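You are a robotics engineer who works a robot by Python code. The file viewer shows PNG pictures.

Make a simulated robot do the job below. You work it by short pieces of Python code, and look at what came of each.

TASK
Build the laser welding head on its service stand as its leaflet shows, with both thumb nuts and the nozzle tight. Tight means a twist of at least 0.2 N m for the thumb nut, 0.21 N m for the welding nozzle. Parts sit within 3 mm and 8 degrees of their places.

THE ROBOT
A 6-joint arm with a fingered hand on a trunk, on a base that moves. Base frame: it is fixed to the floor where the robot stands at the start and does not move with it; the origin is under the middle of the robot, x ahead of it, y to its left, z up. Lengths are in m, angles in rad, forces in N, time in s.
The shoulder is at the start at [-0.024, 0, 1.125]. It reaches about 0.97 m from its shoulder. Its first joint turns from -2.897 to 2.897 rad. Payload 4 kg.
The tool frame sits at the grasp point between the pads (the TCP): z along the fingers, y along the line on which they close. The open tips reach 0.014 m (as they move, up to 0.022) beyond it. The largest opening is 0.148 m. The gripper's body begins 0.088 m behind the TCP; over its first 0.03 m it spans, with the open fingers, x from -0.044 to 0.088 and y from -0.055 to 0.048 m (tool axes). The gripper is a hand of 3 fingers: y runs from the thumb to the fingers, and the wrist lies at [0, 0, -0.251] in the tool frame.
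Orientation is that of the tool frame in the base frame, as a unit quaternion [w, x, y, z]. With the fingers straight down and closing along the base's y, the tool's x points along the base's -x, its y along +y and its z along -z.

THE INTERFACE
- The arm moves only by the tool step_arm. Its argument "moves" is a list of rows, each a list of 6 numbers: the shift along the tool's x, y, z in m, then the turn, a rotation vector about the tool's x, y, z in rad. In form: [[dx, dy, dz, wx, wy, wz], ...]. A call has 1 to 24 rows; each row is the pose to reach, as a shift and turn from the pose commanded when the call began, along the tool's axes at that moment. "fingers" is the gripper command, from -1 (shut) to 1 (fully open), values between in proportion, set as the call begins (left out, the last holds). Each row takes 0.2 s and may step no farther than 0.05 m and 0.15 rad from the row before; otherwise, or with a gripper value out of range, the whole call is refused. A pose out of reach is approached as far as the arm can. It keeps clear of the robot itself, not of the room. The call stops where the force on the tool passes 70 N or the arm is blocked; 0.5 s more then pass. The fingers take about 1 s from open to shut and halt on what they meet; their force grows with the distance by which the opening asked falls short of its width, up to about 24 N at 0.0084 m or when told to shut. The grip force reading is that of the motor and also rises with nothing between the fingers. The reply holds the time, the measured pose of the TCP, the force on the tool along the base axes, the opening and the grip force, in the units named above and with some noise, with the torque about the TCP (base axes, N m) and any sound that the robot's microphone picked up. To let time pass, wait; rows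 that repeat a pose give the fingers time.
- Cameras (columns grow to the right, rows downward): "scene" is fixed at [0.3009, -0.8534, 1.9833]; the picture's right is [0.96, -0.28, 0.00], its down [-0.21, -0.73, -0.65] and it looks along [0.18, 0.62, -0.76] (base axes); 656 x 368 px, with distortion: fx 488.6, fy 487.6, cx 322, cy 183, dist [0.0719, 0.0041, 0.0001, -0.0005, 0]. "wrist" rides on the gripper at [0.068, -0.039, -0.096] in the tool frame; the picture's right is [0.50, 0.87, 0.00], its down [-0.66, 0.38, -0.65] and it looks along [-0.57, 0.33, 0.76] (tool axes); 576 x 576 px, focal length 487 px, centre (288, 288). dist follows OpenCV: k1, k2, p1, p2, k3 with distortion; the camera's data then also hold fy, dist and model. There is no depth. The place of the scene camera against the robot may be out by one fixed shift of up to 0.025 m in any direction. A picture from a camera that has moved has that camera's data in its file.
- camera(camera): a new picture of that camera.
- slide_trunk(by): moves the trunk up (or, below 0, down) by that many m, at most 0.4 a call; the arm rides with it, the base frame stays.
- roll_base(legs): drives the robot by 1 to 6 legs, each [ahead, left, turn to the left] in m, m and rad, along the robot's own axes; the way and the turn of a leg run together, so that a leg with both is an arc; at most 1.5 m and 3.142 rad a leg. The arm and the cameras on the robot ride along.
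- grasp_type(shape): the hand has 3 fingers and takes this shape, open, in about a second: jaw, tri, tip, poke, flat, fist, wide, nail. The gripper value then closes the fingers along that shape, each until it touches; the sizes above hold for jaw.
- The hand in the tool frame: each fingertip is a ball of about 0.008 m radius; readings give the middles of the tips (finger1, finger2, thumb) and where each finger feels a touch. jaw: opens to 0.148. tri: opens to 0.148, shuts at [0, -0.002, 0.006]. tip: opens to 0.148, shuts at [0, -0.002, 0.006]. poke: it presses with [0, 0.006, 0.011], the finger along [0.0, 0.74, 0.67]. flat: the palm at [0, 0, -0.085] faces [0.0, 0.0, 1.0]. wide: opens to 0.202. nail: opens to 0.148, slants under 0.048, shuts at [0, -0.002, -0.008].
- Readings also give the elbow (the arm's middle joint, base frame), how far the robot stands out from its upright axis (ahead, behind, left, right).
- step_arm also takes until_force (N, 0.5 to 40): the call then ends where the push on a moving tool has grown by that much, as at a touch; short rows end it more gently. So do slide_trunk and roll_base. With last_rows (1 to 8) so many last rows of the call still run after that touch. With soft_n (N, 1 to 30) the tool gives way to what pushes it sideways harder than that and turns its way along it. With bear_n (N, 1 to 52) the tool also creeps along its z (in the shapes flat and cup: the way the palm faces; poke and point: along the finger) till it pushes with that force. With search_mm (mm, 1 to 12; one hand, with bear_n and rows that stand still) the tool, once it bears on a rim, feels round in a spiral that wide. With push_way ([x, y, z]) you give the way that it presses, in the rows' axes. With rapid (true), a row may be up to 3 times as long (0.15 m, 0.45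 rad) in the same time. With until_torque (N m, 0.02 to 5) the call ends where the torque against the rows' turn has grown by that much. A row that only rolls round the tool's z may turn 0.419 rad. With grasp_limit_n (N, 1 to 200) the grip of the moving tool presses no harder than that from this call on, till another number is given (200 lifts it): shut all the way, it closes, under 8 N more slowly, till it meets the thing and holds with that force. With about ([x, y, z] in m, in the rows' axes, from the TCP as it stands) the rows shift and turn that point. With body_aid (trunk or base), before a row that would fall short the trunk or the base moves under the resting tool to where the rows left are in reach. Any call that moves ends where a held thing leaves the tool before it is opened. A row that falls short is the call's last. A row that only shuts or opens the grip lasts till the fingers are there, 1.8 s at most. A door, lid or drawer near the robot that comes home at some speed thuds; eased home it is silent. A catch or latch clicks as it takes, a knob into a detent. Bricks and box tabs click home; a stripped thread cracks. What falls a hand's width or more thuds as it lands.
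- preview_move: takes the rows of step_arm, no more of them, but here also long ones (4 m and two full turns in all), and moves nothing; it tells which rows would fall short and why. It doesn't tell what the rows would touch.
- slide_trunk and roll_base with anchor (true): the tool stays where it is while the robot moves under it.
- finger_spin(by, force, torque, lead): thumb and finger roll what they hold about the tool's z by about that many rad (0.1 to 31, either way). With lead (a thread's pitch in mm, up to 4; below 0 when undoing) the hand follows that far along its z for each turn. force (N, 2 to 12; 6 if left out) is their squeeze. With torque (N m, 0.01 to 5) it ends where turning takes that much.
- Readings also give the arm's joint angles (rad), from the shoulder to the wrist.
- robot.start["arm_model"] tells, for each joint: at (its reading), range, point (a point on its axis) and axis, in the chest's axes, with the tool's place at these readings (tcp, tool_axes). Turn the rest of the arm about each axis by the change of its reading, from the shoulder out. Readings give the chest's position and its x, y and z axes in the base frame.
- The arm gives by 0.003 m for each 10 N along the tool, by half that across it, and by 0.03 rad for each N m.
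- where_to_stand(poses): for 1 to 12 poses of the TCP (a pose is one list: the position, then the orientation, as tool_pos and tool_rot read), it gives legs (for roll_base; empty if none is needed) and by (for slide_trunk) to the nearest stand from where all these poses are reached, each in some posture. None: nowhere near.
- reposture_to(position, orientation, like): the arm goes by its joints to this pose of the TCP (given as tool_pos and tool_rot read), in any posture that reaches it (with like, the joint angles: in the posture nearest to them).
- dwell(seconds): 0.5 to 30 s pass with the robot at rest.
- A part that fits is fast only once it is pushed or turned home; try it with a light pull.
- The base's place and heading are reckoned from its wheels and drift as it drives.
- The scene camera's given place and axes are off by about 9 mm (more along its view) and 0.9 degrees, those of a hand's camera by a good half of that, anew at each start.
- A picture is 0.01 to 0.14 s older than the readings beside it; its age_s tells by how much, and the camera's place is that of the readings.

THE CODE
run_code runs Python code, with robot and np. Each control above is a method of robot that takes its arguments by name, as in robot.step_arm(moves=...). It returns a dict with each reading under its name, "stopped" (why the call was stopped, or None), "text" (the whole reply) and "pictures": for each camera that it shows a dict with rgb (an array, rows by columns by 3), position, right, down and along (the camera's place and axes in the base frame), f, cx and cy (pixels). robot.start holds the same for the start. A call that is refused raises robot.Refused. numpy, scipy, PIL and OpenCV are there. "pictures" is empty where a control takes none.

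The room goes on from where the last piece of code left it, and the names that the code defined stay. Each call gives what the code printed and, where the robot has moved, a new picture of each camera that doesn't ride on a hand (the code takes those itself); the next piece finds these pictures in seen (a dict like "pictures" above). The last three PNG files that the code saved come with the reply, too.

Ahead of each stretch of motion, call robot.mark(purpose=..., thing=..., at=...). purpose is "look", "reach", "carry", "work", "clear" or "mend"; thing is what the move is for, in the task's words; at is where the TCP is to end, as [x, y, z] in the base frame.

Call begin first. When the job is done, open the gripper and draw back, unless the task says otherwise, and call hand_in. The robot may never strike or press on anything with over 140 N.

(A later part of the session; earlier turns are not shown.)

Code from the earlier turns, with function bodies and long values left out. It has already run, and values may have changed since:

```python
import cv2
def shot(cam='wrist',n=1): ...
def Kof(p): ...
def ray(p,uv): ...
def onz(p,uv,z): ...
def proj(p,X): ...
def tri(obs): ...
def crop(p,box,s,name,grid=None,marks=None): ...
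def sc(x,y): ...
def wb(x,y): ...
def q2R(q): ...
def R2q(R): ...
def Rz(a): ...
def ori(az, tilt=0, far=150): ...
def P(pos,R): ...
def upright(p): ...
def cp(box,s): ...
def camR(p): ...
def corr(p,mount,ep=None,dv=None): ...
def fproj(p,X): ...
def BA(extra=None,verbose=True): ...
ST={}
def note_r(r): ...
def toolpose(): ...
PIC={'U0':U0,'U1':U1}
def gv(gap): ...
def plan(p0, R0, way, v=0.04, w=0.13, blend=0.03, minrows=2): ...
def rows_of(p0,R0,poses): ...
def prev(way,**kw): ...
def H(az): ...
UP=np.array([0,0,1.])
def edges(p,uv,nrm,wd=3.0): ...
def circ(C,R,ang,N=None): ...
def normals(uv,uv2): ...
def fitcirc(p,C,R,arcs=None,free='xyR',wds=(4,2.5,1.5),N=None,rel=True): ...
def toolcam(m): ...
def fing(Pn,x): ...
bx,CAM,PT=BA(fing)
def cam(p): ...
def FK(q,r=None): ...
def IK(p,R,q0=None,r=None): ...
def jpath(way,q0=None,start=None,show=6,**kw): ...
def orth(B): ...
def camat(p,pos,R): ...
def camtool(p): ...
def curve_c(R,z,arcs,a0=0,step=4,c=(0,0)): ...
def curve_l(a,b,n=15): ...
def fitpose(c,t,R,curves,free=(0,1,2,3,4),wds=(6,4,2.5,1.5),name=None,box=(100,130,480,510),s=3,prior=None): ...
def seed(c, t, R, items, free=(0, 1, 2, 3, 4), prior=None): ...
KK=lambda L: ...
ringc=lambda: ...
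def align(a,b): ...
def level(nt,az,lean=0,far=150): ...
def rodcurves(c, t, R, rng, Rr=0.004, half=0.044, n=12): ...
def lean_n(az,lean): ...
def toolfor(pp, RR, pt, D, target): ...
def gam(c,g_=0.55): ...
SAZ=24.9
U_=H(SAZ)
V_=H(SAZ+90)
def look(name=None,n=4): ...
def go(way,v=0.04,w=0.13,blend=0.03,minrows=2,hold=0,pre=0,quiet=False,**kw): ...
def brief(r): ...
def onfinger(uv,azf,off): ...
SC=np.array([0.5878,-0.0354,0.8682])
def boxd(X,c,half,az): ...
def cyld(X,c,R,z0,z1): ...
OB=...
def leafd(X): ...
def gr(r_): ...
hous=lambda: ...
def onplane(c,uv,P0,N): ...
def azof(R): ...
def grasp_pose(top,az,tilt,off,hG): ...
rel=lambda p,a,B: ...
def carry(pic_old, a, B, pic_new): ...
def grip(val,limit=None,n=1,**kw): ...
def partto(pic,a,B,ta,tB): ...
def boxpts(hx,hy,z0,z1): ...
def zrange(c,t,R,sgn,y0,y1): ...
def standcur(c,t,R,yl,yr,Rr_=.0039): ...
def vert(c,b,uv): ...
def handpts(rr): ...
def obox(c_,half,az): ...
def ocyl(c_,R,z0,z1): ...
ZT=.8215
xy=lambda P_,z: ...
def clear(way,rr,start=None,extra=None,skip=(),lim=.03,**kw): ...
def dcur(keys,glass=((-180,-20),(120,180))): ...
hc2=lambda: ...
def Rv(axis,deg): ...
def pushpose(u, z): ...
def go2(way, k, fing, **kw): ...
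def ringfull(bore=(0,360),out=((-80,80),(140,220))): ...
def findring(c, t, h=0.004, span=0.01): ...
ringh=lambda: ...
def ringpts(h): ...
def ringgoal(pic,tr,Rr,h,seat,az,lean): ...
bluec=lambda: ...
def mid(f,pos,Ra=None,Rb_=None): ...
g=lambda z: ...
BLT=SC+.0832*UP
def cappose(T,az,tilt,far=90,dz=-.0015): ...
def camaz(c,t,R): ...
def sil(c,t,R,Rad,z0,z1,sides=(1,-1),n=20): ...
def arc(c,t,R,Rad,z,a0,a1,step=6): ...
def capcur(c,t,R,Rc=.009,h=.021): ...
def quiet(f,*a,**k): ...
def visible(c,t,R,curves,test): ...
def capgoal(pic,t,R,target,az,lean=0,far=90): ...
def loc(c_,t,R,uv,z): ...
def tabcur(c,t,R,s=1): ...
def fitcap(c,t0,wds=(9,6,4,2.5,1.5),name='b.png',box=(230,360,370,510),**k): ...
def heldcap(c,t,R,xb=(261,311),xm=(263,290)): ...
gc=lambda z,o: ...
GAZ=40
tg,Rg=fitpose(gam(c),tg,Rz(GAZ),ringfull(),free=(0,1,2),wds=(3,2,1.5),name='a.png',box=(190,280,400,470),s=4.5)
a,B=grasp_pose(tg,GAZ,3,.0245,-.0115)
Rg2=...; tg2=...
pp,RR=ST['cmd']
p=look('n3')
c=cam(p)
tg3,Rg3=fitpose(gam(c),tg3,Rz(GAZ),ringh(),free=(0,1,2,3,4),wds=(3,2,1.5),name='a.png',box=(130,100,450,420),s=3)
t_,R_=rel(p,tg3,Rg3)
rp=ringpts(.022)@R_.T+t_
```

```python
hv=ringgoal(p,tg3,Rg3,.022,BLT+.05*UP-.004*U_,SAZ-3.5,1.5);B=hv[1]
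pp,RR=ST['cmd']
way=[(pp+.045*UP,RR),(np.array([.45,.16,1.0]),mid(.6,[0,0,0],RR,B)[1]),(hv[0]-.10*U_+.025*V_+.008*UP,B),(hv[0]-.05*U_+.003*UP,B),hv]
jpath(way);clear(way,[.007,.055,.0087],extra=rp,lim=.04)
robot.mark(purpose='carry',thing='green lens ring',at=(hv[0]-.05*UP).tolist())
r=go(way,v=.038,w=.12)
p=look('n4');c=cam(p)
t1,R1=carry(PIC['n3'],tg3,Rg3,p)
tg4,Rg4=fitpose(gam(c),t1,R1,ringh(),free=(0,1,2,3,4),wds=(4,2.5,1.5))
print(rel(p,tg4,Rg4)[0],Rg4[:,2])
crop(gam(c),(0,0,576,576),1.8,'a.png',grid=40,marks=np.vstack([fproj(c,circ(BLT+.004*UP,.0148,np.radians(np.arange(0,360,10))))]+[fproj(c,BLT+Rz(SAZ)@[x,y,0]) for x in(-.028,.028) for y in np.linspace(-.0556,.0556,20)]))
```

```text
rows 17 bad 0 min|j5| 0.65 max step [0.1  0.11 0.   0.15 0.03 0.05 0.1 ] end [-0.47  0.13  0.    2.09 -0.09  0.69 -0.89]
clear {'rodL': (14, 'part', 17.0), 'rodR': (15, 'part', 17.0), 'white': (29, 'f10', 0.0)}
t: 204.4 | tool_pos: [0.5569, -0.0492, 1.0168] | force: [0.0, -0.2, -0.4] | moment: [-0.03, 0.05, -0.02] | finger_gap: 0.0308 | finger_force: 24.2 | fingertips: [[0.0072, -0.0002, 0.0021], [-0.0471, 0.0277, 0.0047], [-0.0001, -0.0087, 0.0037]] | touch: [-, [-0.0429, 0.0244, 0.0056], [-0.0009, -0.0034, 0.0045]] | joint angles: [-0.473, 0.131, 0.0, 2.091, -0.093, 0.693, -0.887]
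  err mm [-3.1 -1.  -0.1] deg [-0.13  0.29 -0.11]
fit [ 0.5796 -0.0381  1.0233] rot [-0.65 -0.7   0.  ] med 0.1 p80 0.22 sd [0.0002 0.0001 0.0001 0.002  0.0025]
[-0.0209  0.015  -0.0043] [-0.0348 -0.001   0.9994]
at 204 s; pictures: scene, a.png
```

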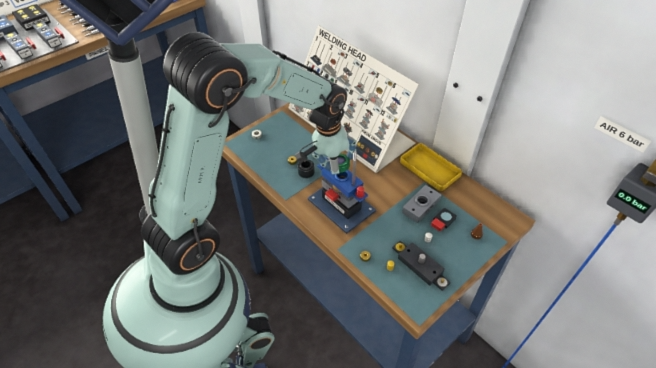

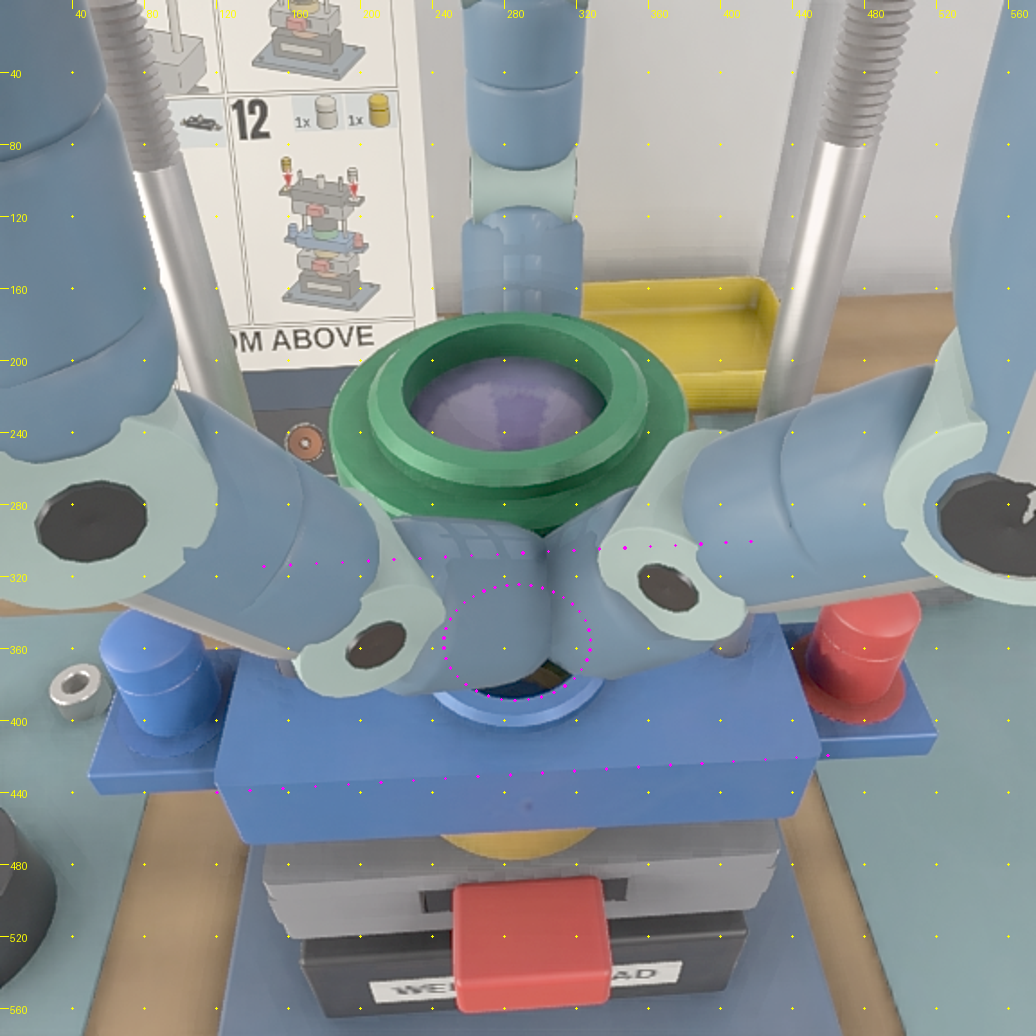

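```python
cur=[curve_c(.0148,.004,[(160,215)],step=3),curve_c(.02,.0025,[(140,230)],step=3),curve_l([-.028,.05,-.022],[-.028,-.05,-.022],40),curve_l([-.0277,.05,-.0003],[-.0277,-.05,-.0003],40),curve_l([-.024,.0558,0],[.0,.0558,0],20),curve_l([-.024,-.0558,0],[.004,-.0558,0],20)]
tb7,Rb7=fitpose(gam(c),BLT,Rz(SAZ),cur,free=(0,1,2,5),wds=(6,4,2.5,1.5),name='a.png',box=(90,330,490,490),s=3)
print(tb7-BLT)
ts,Rs=fitpose(c,SC+tb7-BLT,Rb7,rodcurves(c,SC+tb7-BLT,Rb7,{1:[(.158,.185,(-1,))],-1:[(.15,.185,(1,-1))]},.0039,n=20),free=(0,1),wds=(4,2.5,1.5),name='b.png',box=(20,0,530,260),s=2.5)
print(ts-SC)
```

```text
fit [ 0.5873 -0.035   0.9522] rot [ 0.    0.   -0.72] med 0.07 p80 0.14 sd [0.0001 0.     0.0001 0.0017]
[-0.0005  0.0004  0.0008]
fit [ 0.588  -0.0348  0.869 ] rot [0. 0. 0.] med 0.13 p80 0.24 sd [0.0001 0.    ]
[0.0002 0.0006 0.0008]
at 204 s; pictures: a.png, b.png
```

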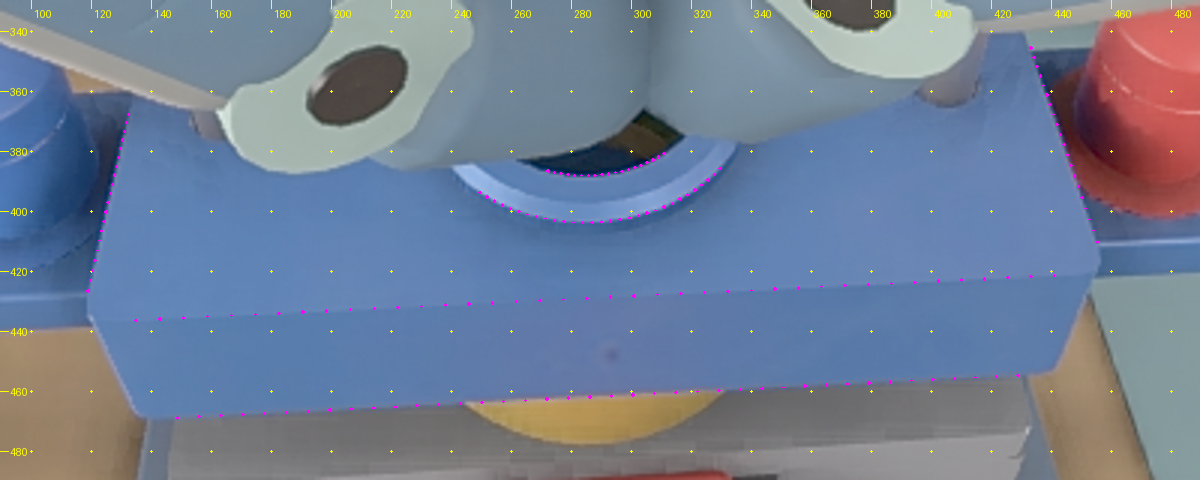

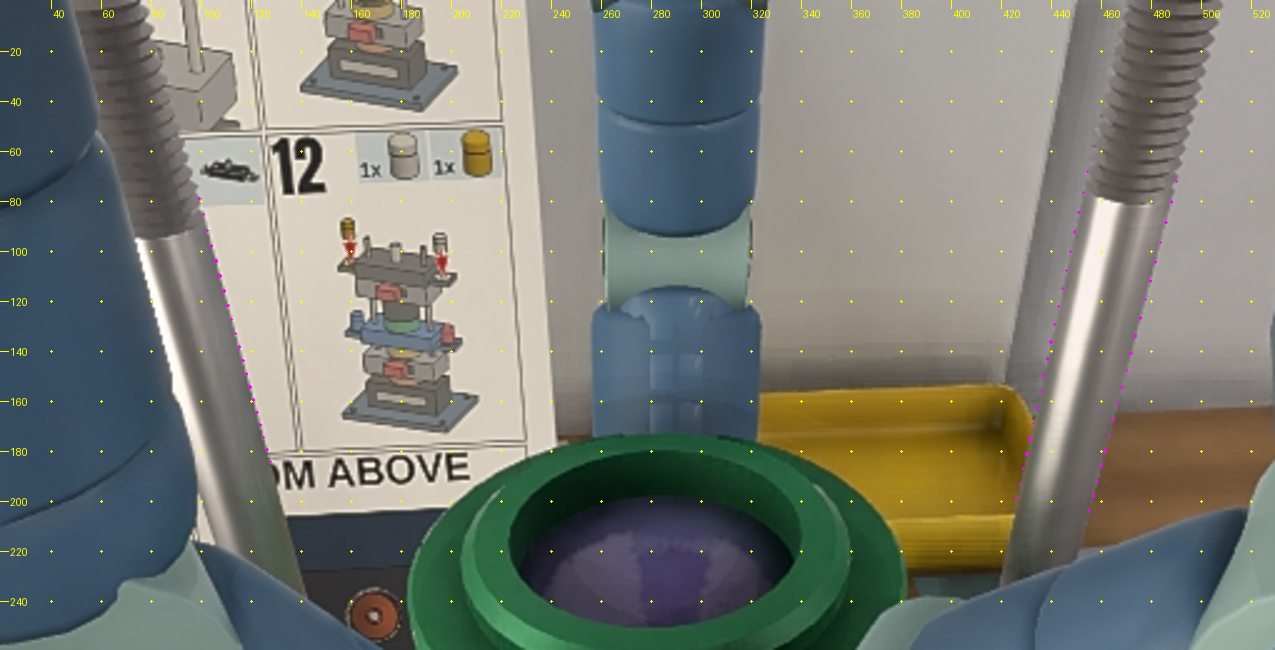

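```python
gg=lambda z:ringgoal(p,tg4,Rg4,.022,tb7+z*UP,SAZ-3.5,1.2)
clear([gg(.03),gg(.01),gg(0)],[.007,.055,.0087],lim=.015)
r=go([gg(.035),gg(.010)],v=.012,blend=.008)
r=go([gg(-.002)],v=.004,until_force=5)
p=look('n5');c=cam(p)
t1,R1=carry(PIC['n4'],tg4,Rg4,p)
tg5,Rg5=fitpose(gam(c),t1,R1,ringh(),free=(0,1,2,3,4),wds=(4,2.5,1.5))
cur=[curve_l([-.028,.05,-.022],[-.028,-.05,-.022],40),curve_l([-.0277,.05,-.0003],[-.0277,.038,-.0003],10),curve_l([-.0277,-.05,-.0003],[-.0277,-.03,-.0003],10),curve_l([-.028,.0558,-.003],[-.028,.0558,-.02],10),curve_l([-.028,-.0558,-.003],[-.028,-.0558,-.02],10)]
tb8,Rb8=fitpose(gam(c),tb7,Rb7,cur,free=(0,1,2),wds=(6,4,2.5,1.5),name='a.png',box=(0,100,576,500),s=2)
print('ring top over block',(Rb8.T@(tg5-tb8)*1000).round(1),Rg5[:,2])
```

```text
clear {'rodL': (5, 'palm', 2.0), 'rodR': (4, 'palm', 2.0), 'blueS': (2, 'th0', 2.0), 'blueC': (1, 'f10', 2.0)}
t: 205.8 | tool_pos: [0.5653, -0.0446, 0.977] | force: [-0.6, 0.1, -0.6] | moment: [-0.02, 0.01, 0.0] | finger_gap: 0.03 | finger_force: 23.9 | fingertips: [[0.0076, -0.001, 0.0027], [-0.0461, 0.0283, 0.0056], [-0.0001, -0.0087, 0.0037]] | touch: [-, [-0.0431, 0.0252, 0.0048], [-0.0001, -0.0049, 0.0037]] | joint angles: [-0.463, 0.223, 0.0, 2.096, -0.091, 0.6, -0.894]
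  err mm [ 1.2  0.7 -0.6] deg [-0.25 -0.53 -0.1 ]
t: 206.9 | tool_pos: [0.5653, -0.0464, 0.9674] | force: [0.3, -0.4, 3.3] | moment: [0.01, 0.04, -0.01] | finger_gap: 0.0298 | finger_force: 24.6 | fingertips: [[0.0076, -0.001, 0.0027], [-0.0461, 0.0283, 0.0056], [-0.0001, -0.0087, 0.0037]] | touch: [-, [-0.0425, 0.0255, 0.0054], [0.0006, -0.0053, 0.0038]] | joint angles: [-0.459, 0.246, 0.0, 2.098, -0.08, 0.581, -0.902]
  err mm [1.3 0.3 2.2] deg [-0.03 -0.02 -0.15]
fit [ 0.5878 -0.0354  0.9755] rot [0.29 0.05 0.  ] med 0.11 p80 0.22 sd [0.0002 0.0001 0.0001 0.0021 0.0024]
fit [ 0.5863 -0.0339  0.9546] rot [0. 0. 0.] med 0.12 p80 0.22 sd [0.0001 0.0001 0.0002]
ring top over block [ 0.8 -2.  20.9] [-0.0173 -0.0116  0.9998]
at 207 s; pictures: scene, a.png
```

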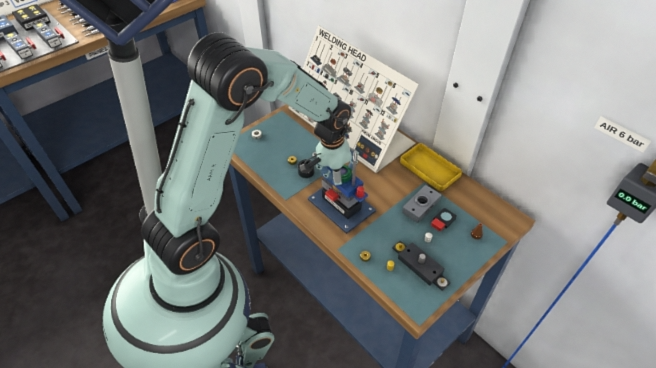

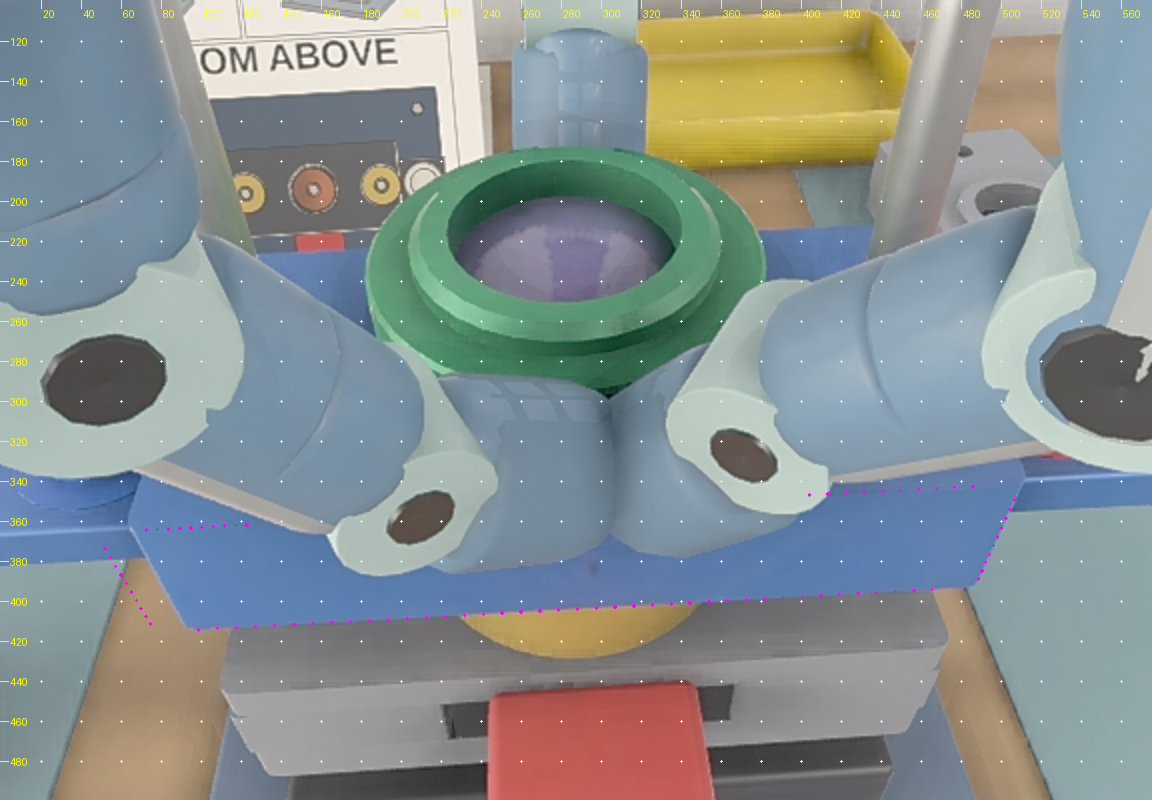

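```python
tb8,Rb8=seed(c,tb7,Rb7,[('p',[-.028,.0553,-.022],(94,414)),('p',[-.028,-.0553,-.022],(487,392)),('p',[-.028,.0553,0],(65,364)),('p',[-.028,-.0553,0],(511,340))],free=(0,1,2,5))
cur=[curve_l([-.028,.05,-.022],[-.028,-.05,-.022],40),curve_l([.0277,.046,0],[.0277,.033,0],10),curve_l([.0277,-.031,0],[.0277,-.04,0],10),curve_l([-.0275,.0556,-.013],[-.0275,.0556,-.02],10),curve_l([-.0275,-.0556,-.01],[-.0275,-.0556,-.02],10)]
tb8,Rb8=fitpose(gam(c),tb8,Rb8,cur,free=(0,1,2,5),wds=(2.5,1.5),name='a.png',box=(0,100,576,500),s=2)
print('ring top over block',(Rb8.T@(tg5-tb8)*1000).round(1),Rg5[:,2])
```

```text
seed rms 0.86
fit [ 0.5894 -0.0351  0.951 ] rot [ 0.   0.  -0.1] med 0.08 p80 0.2 sd [0.0001 0.     0.0001 0.0013]
ring top over block [-1.5  0.3 24.5] [-0.0173 -0.0116  0.9998]
at 207 s; pictures: a.png
```

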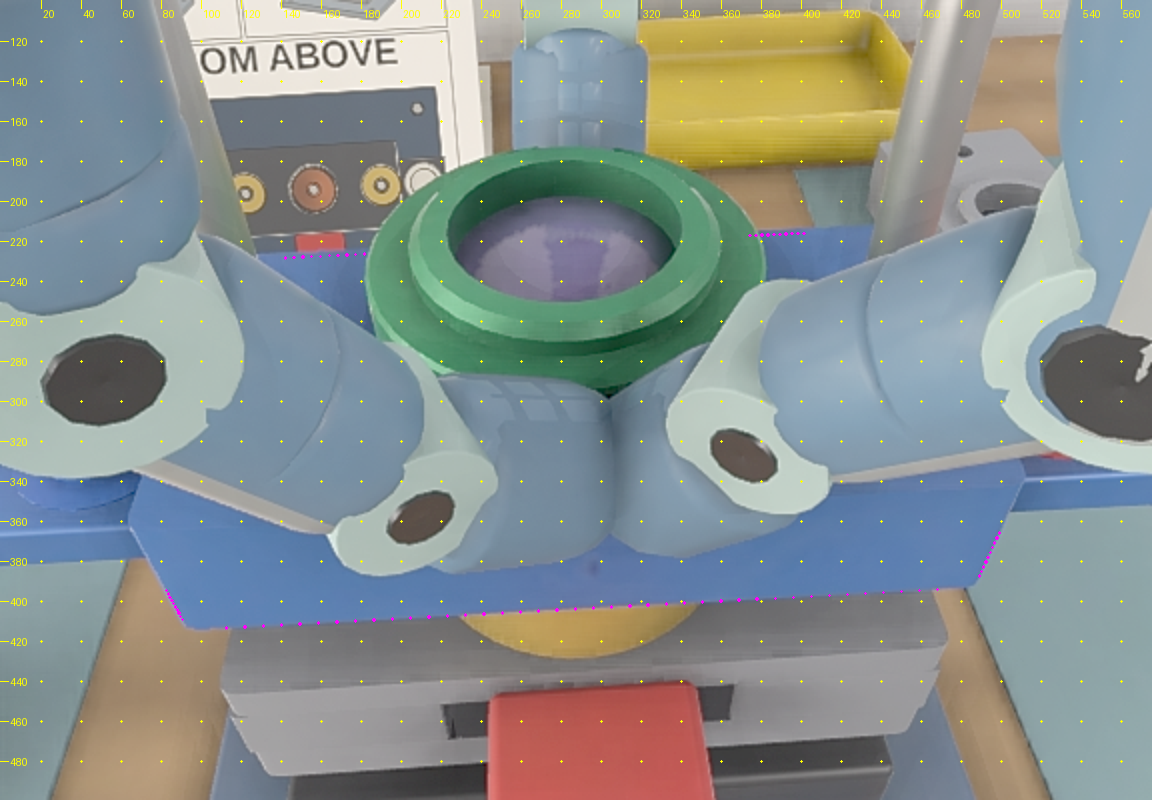

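```python
GRT=BLT+.018*UP
OB['greenS']=ocyl(BLT,.026,BLT[2],GRT[2]);OB['greenC']=ocyl(BLT,.02,BLT[2],GRT[2]+.004)
p0,R0=ST['cmd']
kt=PT['black'].copy();kt[2]=ZT+.036
a,B=grasp_pose(kt,SAZ,2,0,-.012);hv=a+.055*UP-.015*U_
w1=[(p0+.028*UP,R0),(p0+.034*UP-.08*U_,R0)]
w2=[(SC-.12*U_+.08*V_+.125*UP,B),(hv+.025*UP-.03*U_,B),(hv,B)]
jpath(w1+w2);clear(w1,.060,lim=.02);clear(w2,.06,start=w1[-1],lim=.04);clear([(a,B)],.045,start=(hv,B),lim=.04)
a2,B2=grasp_pose(GRT+.036*UP,SAZ,2,0,-.012)
clear([],.034,start=(a2,B2));clear([],.042,start=(a2,B2))
```

```text
rows 11 bad 0 min|j5| 0.58 max step [0.12 0.1  0.   0.11 0.04 0.05 0.12] end [-0.82  0.52  0.    1.89 -0.19  0.62 -0.51]
clear {'rodL': (5, 'palm', 0.0), 'rodR': (3, 'palm', 0.0), 'blueS': (10, 'f20', 0.0), 'blueC': (12, 'f20', 0.0), 'greenS': (2, 'f20', 0.0), 'greenC': (7, 'f20', 0.25)}
clear {'rodL': (38, 'f20', 1.75), 'blueS': (38, 'f20', 3.5), 'blueT': (27, 'th1', 9.0), 'bcapS': (32, 'f20', 4.5), 'greenS': (29, 'f20', 0.75), 'greenC': (30, 'f20', 0.25)}
clear {'nut1': (9, 'f10', 2.0), 'black': (7, 'f20', 1.5), 'sp1': (21, 'f20', 2.0), 'sp2': (23, 'f20', 2.0), 'blueT': (20, 'palm', 2.0), 'bcapS': (28, 'palm', 1.25)}
clear {'rodL': (7, 'f10', 0.0), 'rodR': (7, 'th0', 0.0), 'greenS': (17, 'th0', 0.0), 'greenC': (16, 'th0', 0.0)}
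clear {'rodL': (8, 'palm', 0.0), 'rodR': (7, 'palm', 0.0), 'greenS': (20, 'th0', 0.0), 'greenC': (21, 'th0', 0.0)}
at 207 s; pictures: none, as the robot has not moved
```

```python
robot.mark(purpose='clear',thing='green lens ring',at=w1[-1][0].tolist())
r=grip(gr(.061),limit=200)
r=go(w1,v=.022,blend=.008)
pq=look('n6')
robot.mark(purpose='reach',thing='black spacer',at=a.tolist())
r=go(w2,v=.036,w=.13,fingers=gr(.045))
p=look('k1');c=cam(p)
c6=cam(pq);g6=gam(c6)
cur=[curve_l([-.028,.05,-.022],[-.028,-.05,-.022],40),curve_l([-.0277,.05,-.0003],[-.0277,-.05,-.0003],40),curve_l([-.02,.0558,0],[.005,.0558,0],20),curve_l([-.02,-.0558,0],[.005,-.0558,0],20)]
t6,R6=fitpose(g6,BLT,Rz(SAZ),cur,free=(0,1,2,5),wds=(6,4,2.5,1.5))
crop(g6,(100,80,480,300),3.2,'b.png',grid=20,marks=np.vstack([fproj(c6,circ(t6+z*UP,R_,np.radians(np.arange(0,360,10)))) for z,R_ in((.022,.0148),(0.0003,.026),(.018,.026))]))
crop(gam(c),(0,0,576,576),1.8,'a.png',grid=40,marks=fproj(c,circ(kt,.0148,np.radians(np.arange(0,360,10)))))
```

```text
t: 210.1 | tool_pos: [0.5652, -0.0464, 0.9676] | force: [-0.9, 0.2, 0.9] | mean force: [0.05, 0.09, 0.24] | moment: [-0.03, 0.03, -0.02] | finger_gap: 0.1081 | finger_force: 0.0 | fingertips: [[0.0526, 0.0295, 0.0062], [-0.0531, 0.0307, 0.0055], [0.0008, -0.0604, 0.0054]] | joint angles: [-0.459, 0.244, 0.0, 2.098, -0.08, 0.583, -0.904]
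t: 211.9 | tool_pos: [0.4934, -0.0791, 0.999] | force: [0.2, -0.9, -0.2] | moment: [-0.03, -0.03, 0.0] | finger_gap: 0.1081 | finger_force: 0.1 | fingertips: [[0.0526, 0.0295, 0.0062], [-0.0531, 0.0307, 0.0055], [0.0008, -0.0604, 0.0054]] | joint angles: [-0.466, 0.01, 0.0, 2.328, -0.084, 0.581, -0.894]
  err mm [ 0.5  0.2 -3.6] deg [ 0.17 -0.31  0.01]
t: 214.2 | tool_pos: [0.5102, 0.1162, 0.9079] | force: [0.3, 0.0, 0.2] | moment: [0.04, 0.02, -0.03] | finger_gap: 0.0737 | finger_force: 0.0 | fingertips: [[0.0391, 0.0223, 0.0064], [-0.0391, 0.0221, 0.0063], [0.0, -0.0449, 0.0059]] | joint angles: [-0.82, 0.52, 0.0, 1.887, -0.187, 0.621, -0.52]
  err mm [0.  0.6 0.2] deg [-0.05  0.21  0.07]
fit [ 0.5879 -0.0348  0.9528] rot [ 0.    0.   -0.92] med 0.09 p80 0.24 sd [0.0001 0.0001 0.0001 0.0022]
at 214 s; pictures: scene, b.png, a.png
```

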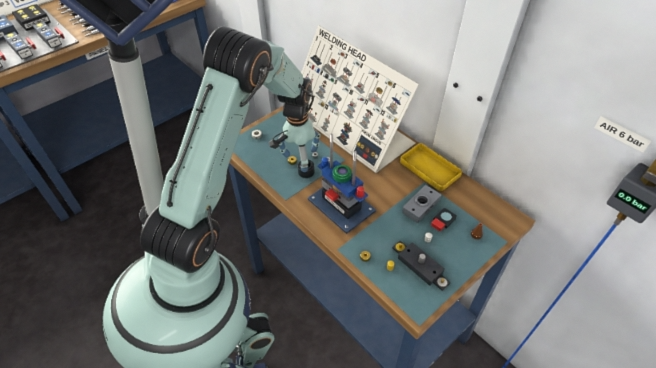

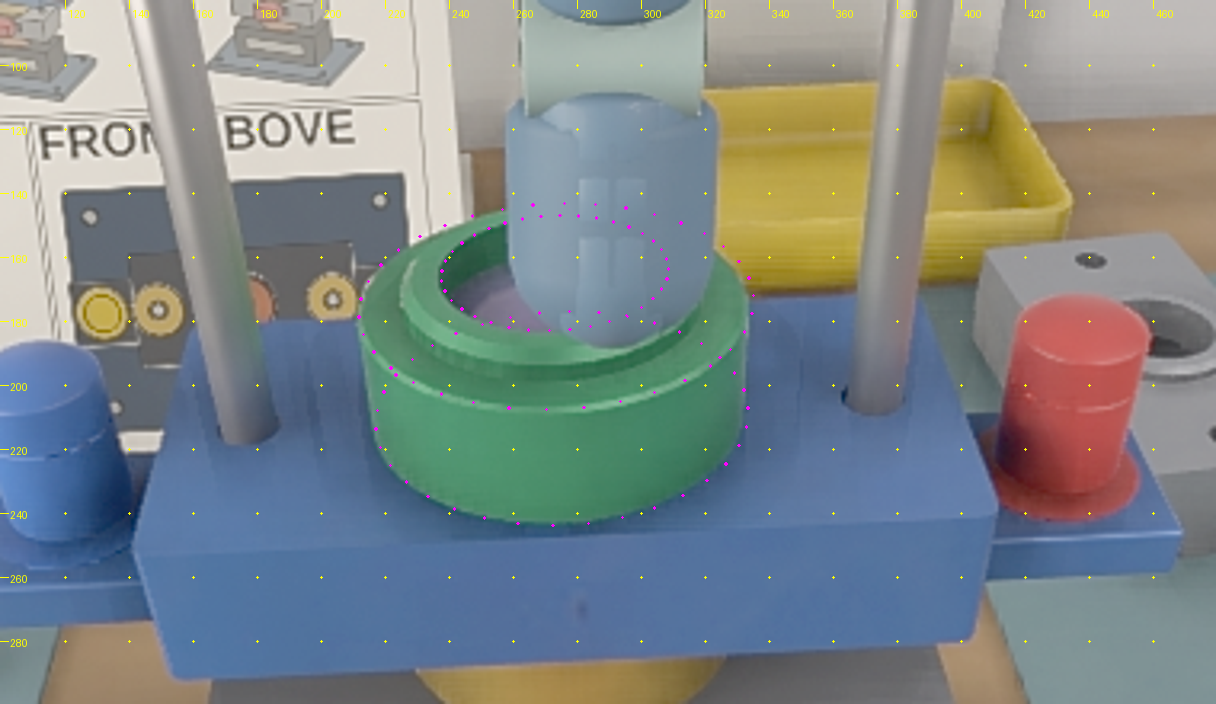

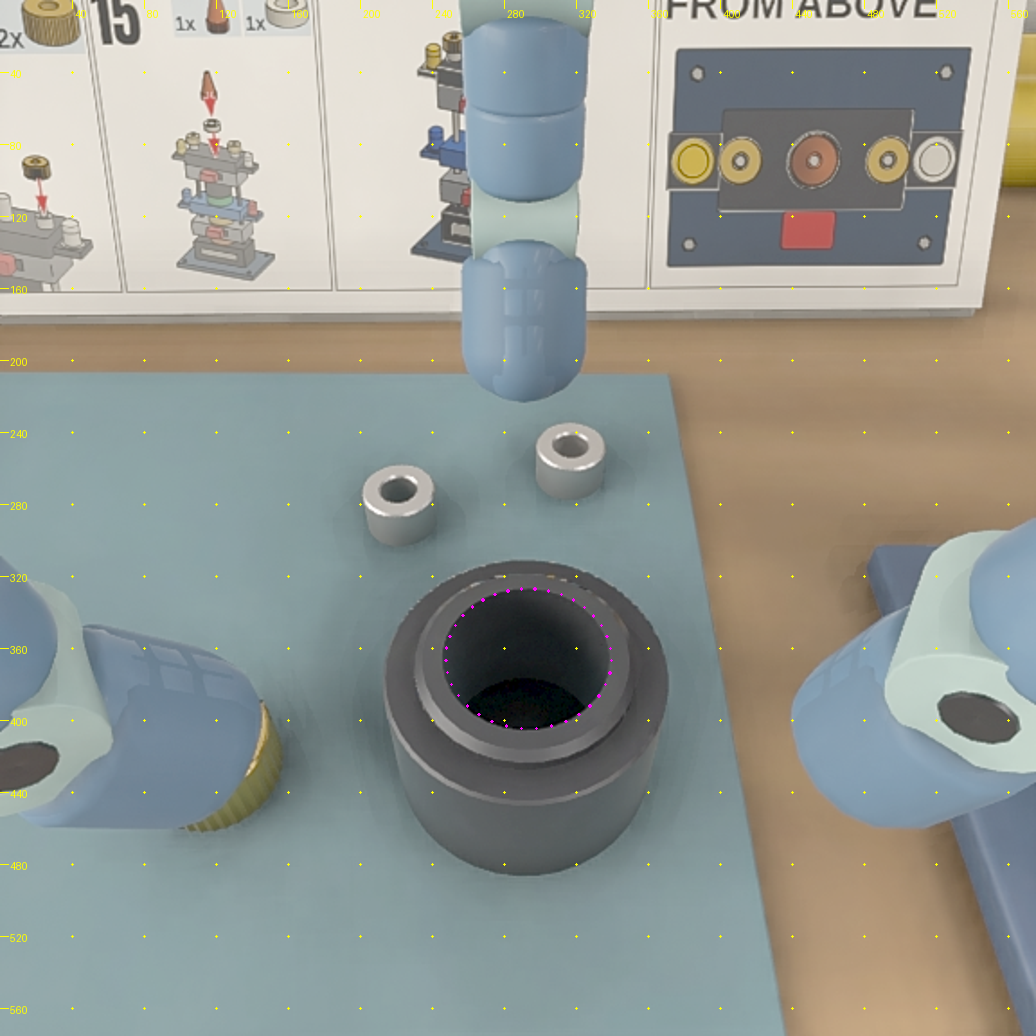

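```python
tk,Rk=fitpose(gam(c),kt,Rz(SAZ),ringfull(),free=(0,1,2),wds=(3,2,1.5),name='b.png',box=(190,290,400,500),s=4)
for z in(-.034,-.035,-.036,-.037): print(z,fproj(c,tk+z*UP-.026*U_))
a,B=grasp_pose(tk,SAZ,1,0,-.0115)
r=go([(a+.022*UP,B),(a,B)],v=.016,blend=.01)
p=look('k2');c=cam(p)
tk2=findring(c,tk,span=.004)
tk2,Rk2=fitpose(gam(c),tk2,Rz(SAZ),ringfull(out=((30,80),(-80,-30),(140,220))),free=(0,1,2),wds=(3,2,1.5),name='a.png',box=(100,150,480,480),s=2.6)
print(rel(p,tk2,Rk2)[0],B.T@(tk-a))
```

```text
fit [0.5239 0.1221 0.8576] rot [0. 0. 0.] med 0.15 p80 0.28 sd [0.0001 0.0001 0.0002]
-0.034 [[291.2856 485.0618]]
-0.035 [[291.2698 486.1631]]
-0.036 [[291.2541 487.2545]]
-0.037 [[291.2386 488.3363]]
t: 215.8 | tool_pos: [0.5237, 0.1216, 0.8526] | force: [-0.7, -0.2, -0.3] | moment: [0.03, 0.01, 0.04] | finger_gap: 0.0737 | finger_force: 0.1 | fingertips: [[0.0391, 0.0223, 0.0064], [-0.0391, 0.0221, 0.0063], [0.0, -0.0449, 0.0059]] | joint angles: [-0.796, 0.656, 0.0, 1.824, -0.192, 0.56, -0.532]
  err mm [ 0.7 -0.7 -0.4] deg [-0.18  0.15  0.16]
fit [0.5248 0.1218 0.856 ] rot [0. 0. 0.] med 0.16 p80 0.37 sd [0.0001 0.     0.0001]
[-0.0003  0.0009 -0.0058] [-0.0002  0.0001 -0.0055]
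at 216 s; pictures: scene, b.png, a.png
```

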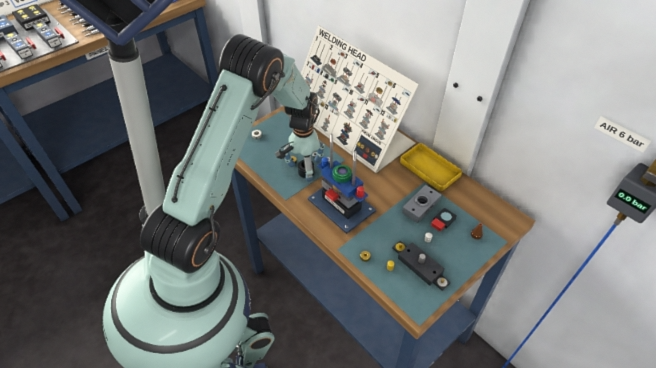

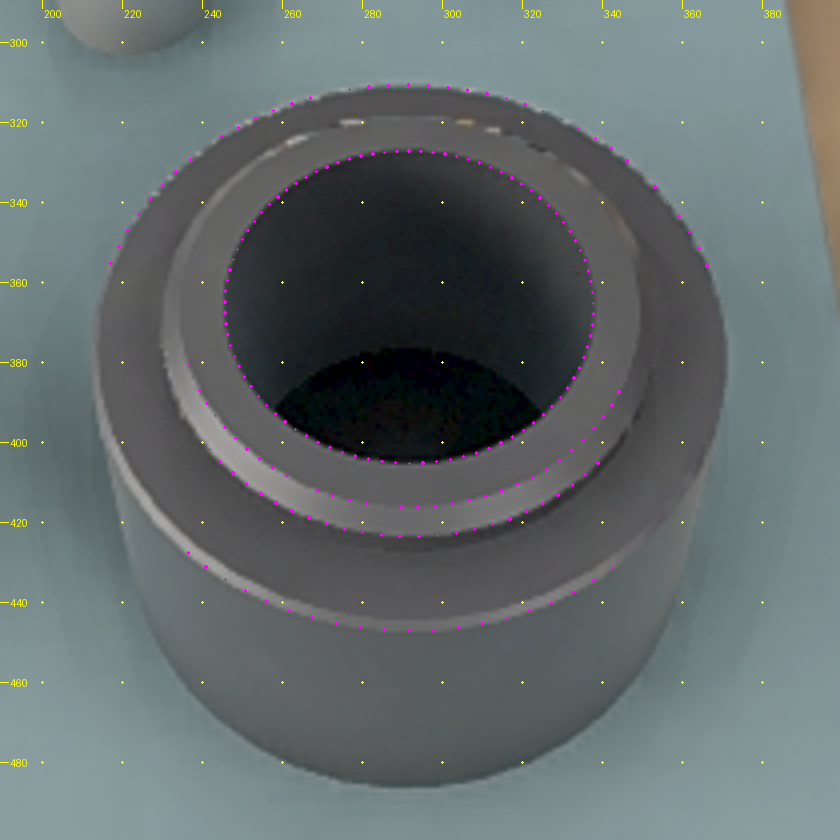

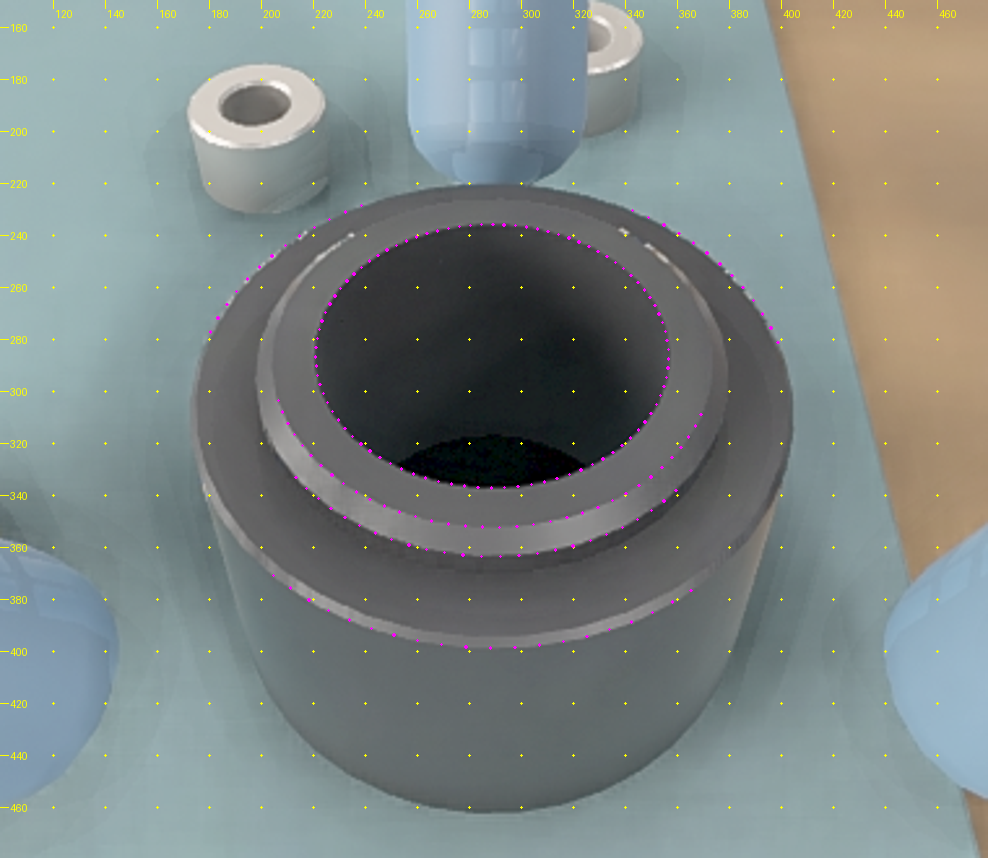

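```python
r=grip(-1,limit=10)
p=look('k3');c=cam(p)
tk3=findring(c,tk2,span=.008)
spc=lambda:ringfull(out=((30,80),(-80,-30),(150,210)))
tk3,Rk3=fitpose(gam(c),tk3,Rz(SAZ),spc(),free=(0,1,2,3,4),wds=(3,2,1.5),name='a.png',box=(100,150,480,480),s=2.6)
print(rel(p,tk3,Rk3)[0],Rk3[:,2],tk3-tk2)
OB.pop('black',None)
t_,R_=rel(p,tk3,Rk3);rp=ringpts(.036)@R_.T+t_
rr=np.hypot(p['tips'][:,0],p['tips'][:,1]);print(rr)
for daz in(-3,0,3):
    f=ringgoal(p,tk3,Rk3,.036,GRT,SAZ+daz,0);print(daz,end=' ');clear([],rr,start=f,lim=.02)
```

```text
t: 217.5 | tool_pos: [0.5238, 0.1215, 0.8524] | force: [-0.1, -0.8, -0.4] | mean force: [0.21, 0.1, -0.1] | moment: [0.01, -0.01, -0.01] | finger_gap: 0.0478 | finger_force: 10.0 | fingertips: [[0.0266, 0.0163, 0.0059], [-0.0276, 0.0151, 0.0061], [-0.0001, -0.0306, 0.0049]] | touch: [[0.0218, 0.0136, 0.0065], [-0.0234, 0.012, 0.0059], [0.0005, -0.0252, 0.0054]] | joint angles: [-0.794, 0.656, 0.0, 1.824, -0.194, 0.56, -0.532]
fit [0.5245 0.1212 0.8567] rot [0.24 0.36 0.  ] med 0.11 p80 0.26 sd [0.0001 0.0001 0.0001 0.0027 0.0029]
[ 0.      0.0004 -0.0067] [ 0.0075 -0.0012  1.    ] [-0.0003 -0.0005  0.0007]
[0.0312 0.0315 0.0306]
-3 clear {'rodL': (5, 'f12', 0.0), 'rodR': (7, 'palm', 0.0), 'greenS': (15, 'f10', 0.0), 'greenC': (14, 'f10', 0.0)}
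0 clear {'rodL': (6, 'palm', 0.0), 'rodR': (7, 'th0', 0.0), 'greenS': (15, 'f10', 0.0), 'greenC': (14, 'f10', 0.0)}
3 clear {'rodL': (7, 'palm', 0.0), 'rodR': (5, 'th0', 0.0), 'greenS': (15, 'f10', 0.0), 'greenC': (14, 'f10', 0.0)}
at 218 s; pictures: scene, a.png
```

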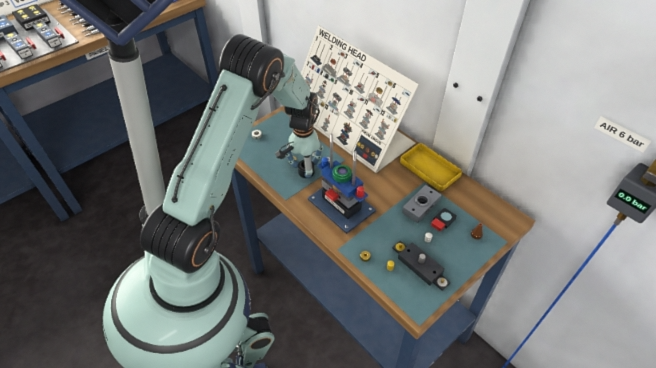

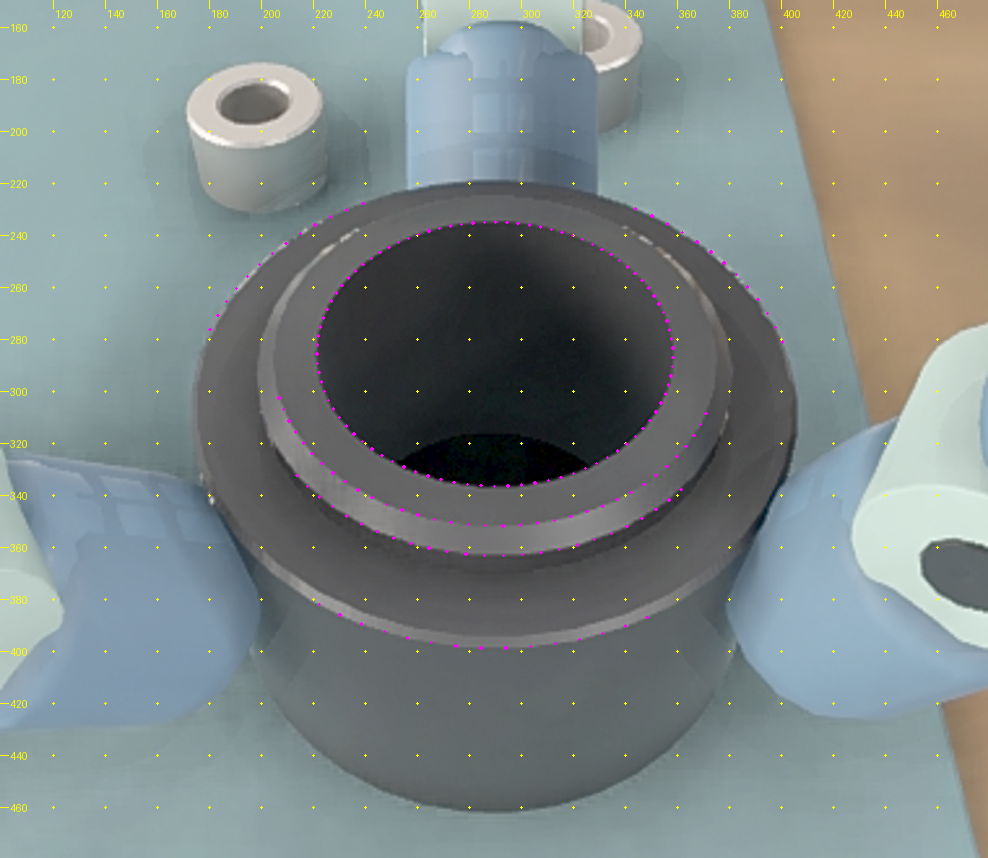

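```python
hv=ringgoal(p,tk3,Rk3,.036,GRT+.035*UP-.003*U_,SAZ,0);B=hv[1]
pp,RR=ST['cmd']
way=[(pp+.05*UP-.005*U_,RR),(SC-.095*U_+.125*V_+.145*UP,B),(hv[0]-.10*U_+.025*V_+.006*UP,B),(hv[0]-.05*U_+.003*UP,B),hv]
jpath(way);clear(way,rr,extra=rp,lim=.04)
robot.mark(purpose='carry',thing='black spacer',at=(hv[0]-.035*UP).tolist())
r=go(way,v=.036,w=.12)
p=look('k4');c=cam(p)
t1,R1=carry(PIC['k3'],tk3,Rk3,p)
tk4,Rk4=fitpose(gam(c),t1,R1,spc(),free=(0,1,2,3,4),wds=(4,2.5,1.5))
print(rel(p,tk4,Rk4)[0],Rk4[:,2])
crop(gam(c),(0,0,576,576),1.8,'a.png',grid=40,marks=np.vstack([fproj(c,circ(BLT+z*UP,.026,np.radians(np.arange(0,360,10)))) for z in(0,.018)]+[fproj(c,BLT+Rz(SAZ)@[x,y,0]) for x in(-.028,.028) for y in np.linspace(-.0556,.0556,20)]))
```

```text
rows 13 bad 0 min|j5| 0.56 max step [0.09 0.1  0.   0.1  0.02 0.04 0.11] end [-0.48  0.22  0.    1.89 -0.09  0.89 -0.96]
clear {'rodL': (10, 'f10', 13.0), 'rodR': (9, 'th0', 13.0), 'nut1': (17, 'f10', 0.0), 'sp1': (29, 'f20', 0.0), 'sp2': (32, 'f20', 0.0), 'blueT': (20, 'palm', 0.0), 'bcapS': (28, 'palm', 1.5), 'greenS': (35, 'part', 13.0), 'greenC': (31, 'part', 13.0)}
t: 220.7 | tool_pos: [0.5843, -0.0369, 1.0379] | force: [0.4, 0.6, -2.2] | moment: [0.0, 0.01, 0.03] | finger_gap: 0.0476 | finger_force: 10.5 | fingertips: [[0.0276, 0.016, 0.0052], [-0.0276, 0.0151, 0.0061], [-0.0001, -0.0306, 0.0049]] | touch: [[0.0221, 0.0145, 0.0059], [-0.0228, 0.0117, 0.0067], [0.0012, -0.0254, 0.0052]] | joint angles: [-0.478, 0.213, 0.0, 1.894, -0.086, 0.895, -0.96]
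  err mm [-0.4 -0.2  2.8] deg [ 0.16 -0.11  0.06]
fit [ 0.5846 -0.0373  1.0424] rot [ 0.28 -0.2   0.  ] med 0.14 p80 0.38 sd [0.0001 0.0001 0.0001 0.0029 0.0033]
[ 0.0001  0.0002 -0.0067] [-0.0031 -0.0086  1.    ]
at 221 s; pictures: scene, a.png
```

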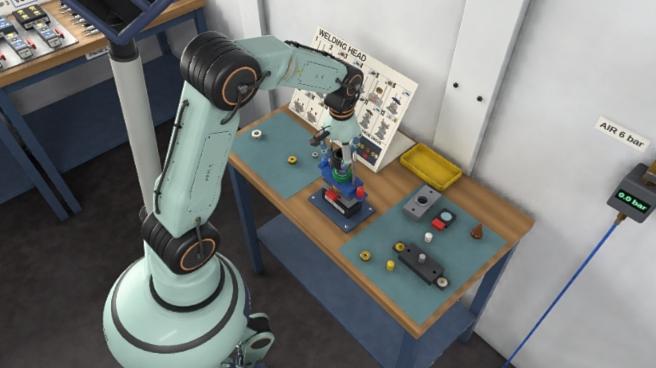

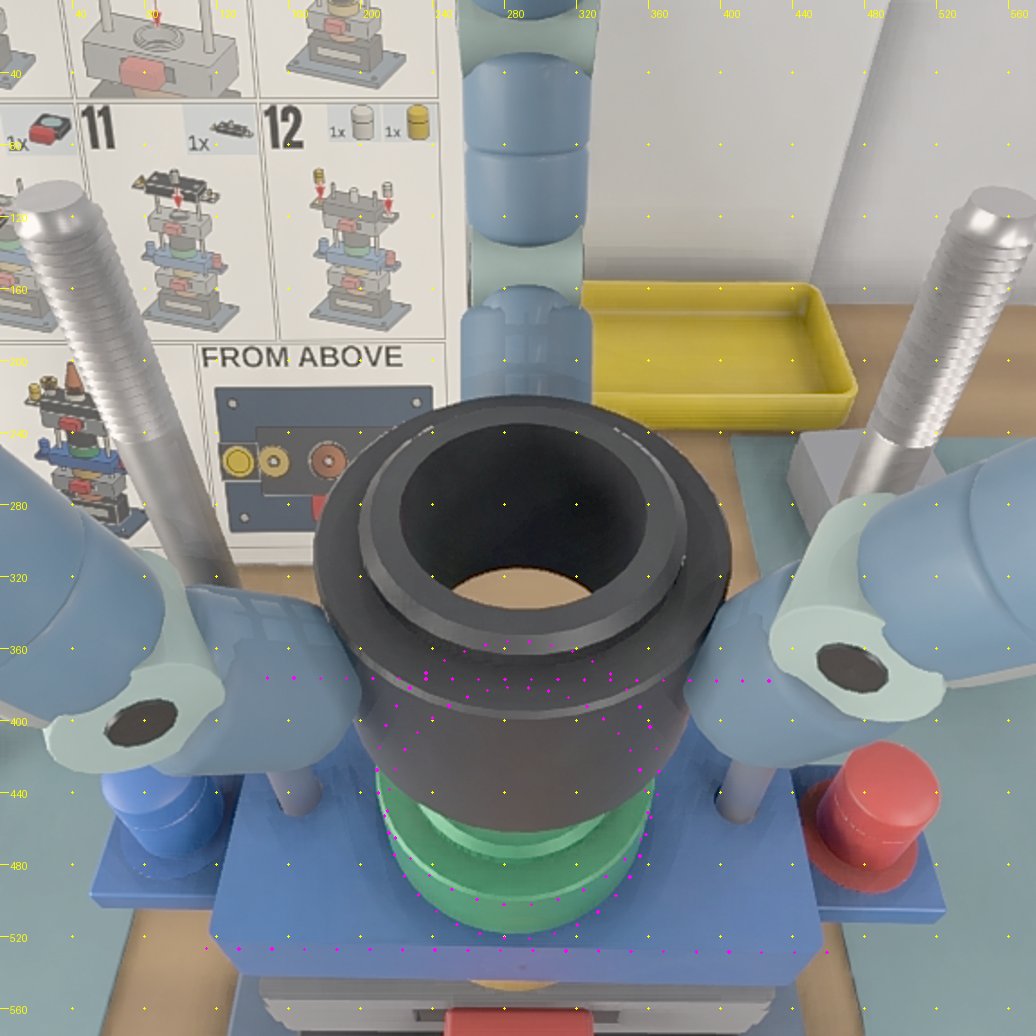

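```python
cur=[curve_l([-.028,.05,-.022],[-.028,-.05,-.022],40),curve_l([-.0277,.05,-.0003],[-.0277,-.05,-.0003],40),curve_l([-.024,.0558,0],[.005,.0558,0],20),curve_l([-.024,-.0558,0],[.005,-.0558,0],20)]
tb9,Rb9=fitpose(gam(c),BLT+.001*U_,Rz(SAZ-.5),cur,free=(0,1,2,5),wds=(6,4,2.5,1.5))
tgr,_=fitpose(gam(c),tb9+.022*UP,Rz(SAZ),[curve_c(.02,-.0015,[(140,220)],step=3),curve_c(.0259,-.0046,[(100,260)],step=3),curve_c(.0259,-.0217,[(130,230)],step=3)],free=(0,1),wds=(3,2,1.5),name='a.png',box=(100,400,480,560),s=3)
print(tb9-BLT,tgr-tb9)
# thread: brightness along the rod's near side
ts=SC+(tb9-BLT)
K_=[]
for sgn,uvs in((1,[(52/1.8,198/1.8),(135/1.8,440/1.8)]),(-1,[(1000/1.8,203/1.8),(897/1.8,445/1.8)])):
    base=ts+sgn*.044*V_
    zs=np.linspace(.17,.215,451)
    d=c['position']-base;d[2]=0;d/=np.linalg.norm(d)
    uv=fproj(c,base+np.outer(zs,UP)+.004*d);g=cv2.remap(c['rgb'].astype(np.float32).mean(2),uv[:,0].astype(np.float32)[None],uv[:,1].astype(np.float32)[None],cv2.INTER_CUBIC)[0]
    sel=(zs>.189)&(zs<.207);x=g[sel]-np.convolve(g,np.ones(25)/25,'same')[sel];ps=np.linspace(.0007,.003,300)
    A=[abs((x*np.exp(2j*np.pi*zs[sel]/q)).sum()) for q in ps];print('pitch',ps[np.argmax(A)])
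    ax=fproj(c,base+np.outer(zs,UP));print('top z',zs[np.argmin(np.linalg.norm(ax-uvs[0],axis=1))],np.linalg.norm(ax-uvs[0],axis=1).min(),'thread end',zs[np.argmin(np.linalg.norm(uv-uvs[1],axis=1))])
crop(gam(c),(470,90,576,270),6,'b.png',grid=20)
```

```text
fit [ 0.5881 -0.0354  0.9517] rot [ 0.   0.  -0.2] med 0.13 p80 0.24 sd [0.     0.     0.0001 0.0011]
fit [ 0.5881 -0.0349  0.9737] rot [0. 0. 0.] med 0.07 p80 0.15 sd [0. 0.]
[ 0.0003 -0.      0.0003] [-0.      0.0005  0.022 ]
pitch 0.0012307692307692306
top z 0.2108 3.5370333404445105 thread end 0.18460000000000001
pitch 0.0019461538461538462
top z 0.211 1.633030058932604 thread end 0.184
at 221 s; pictures: a.png, b.png
```

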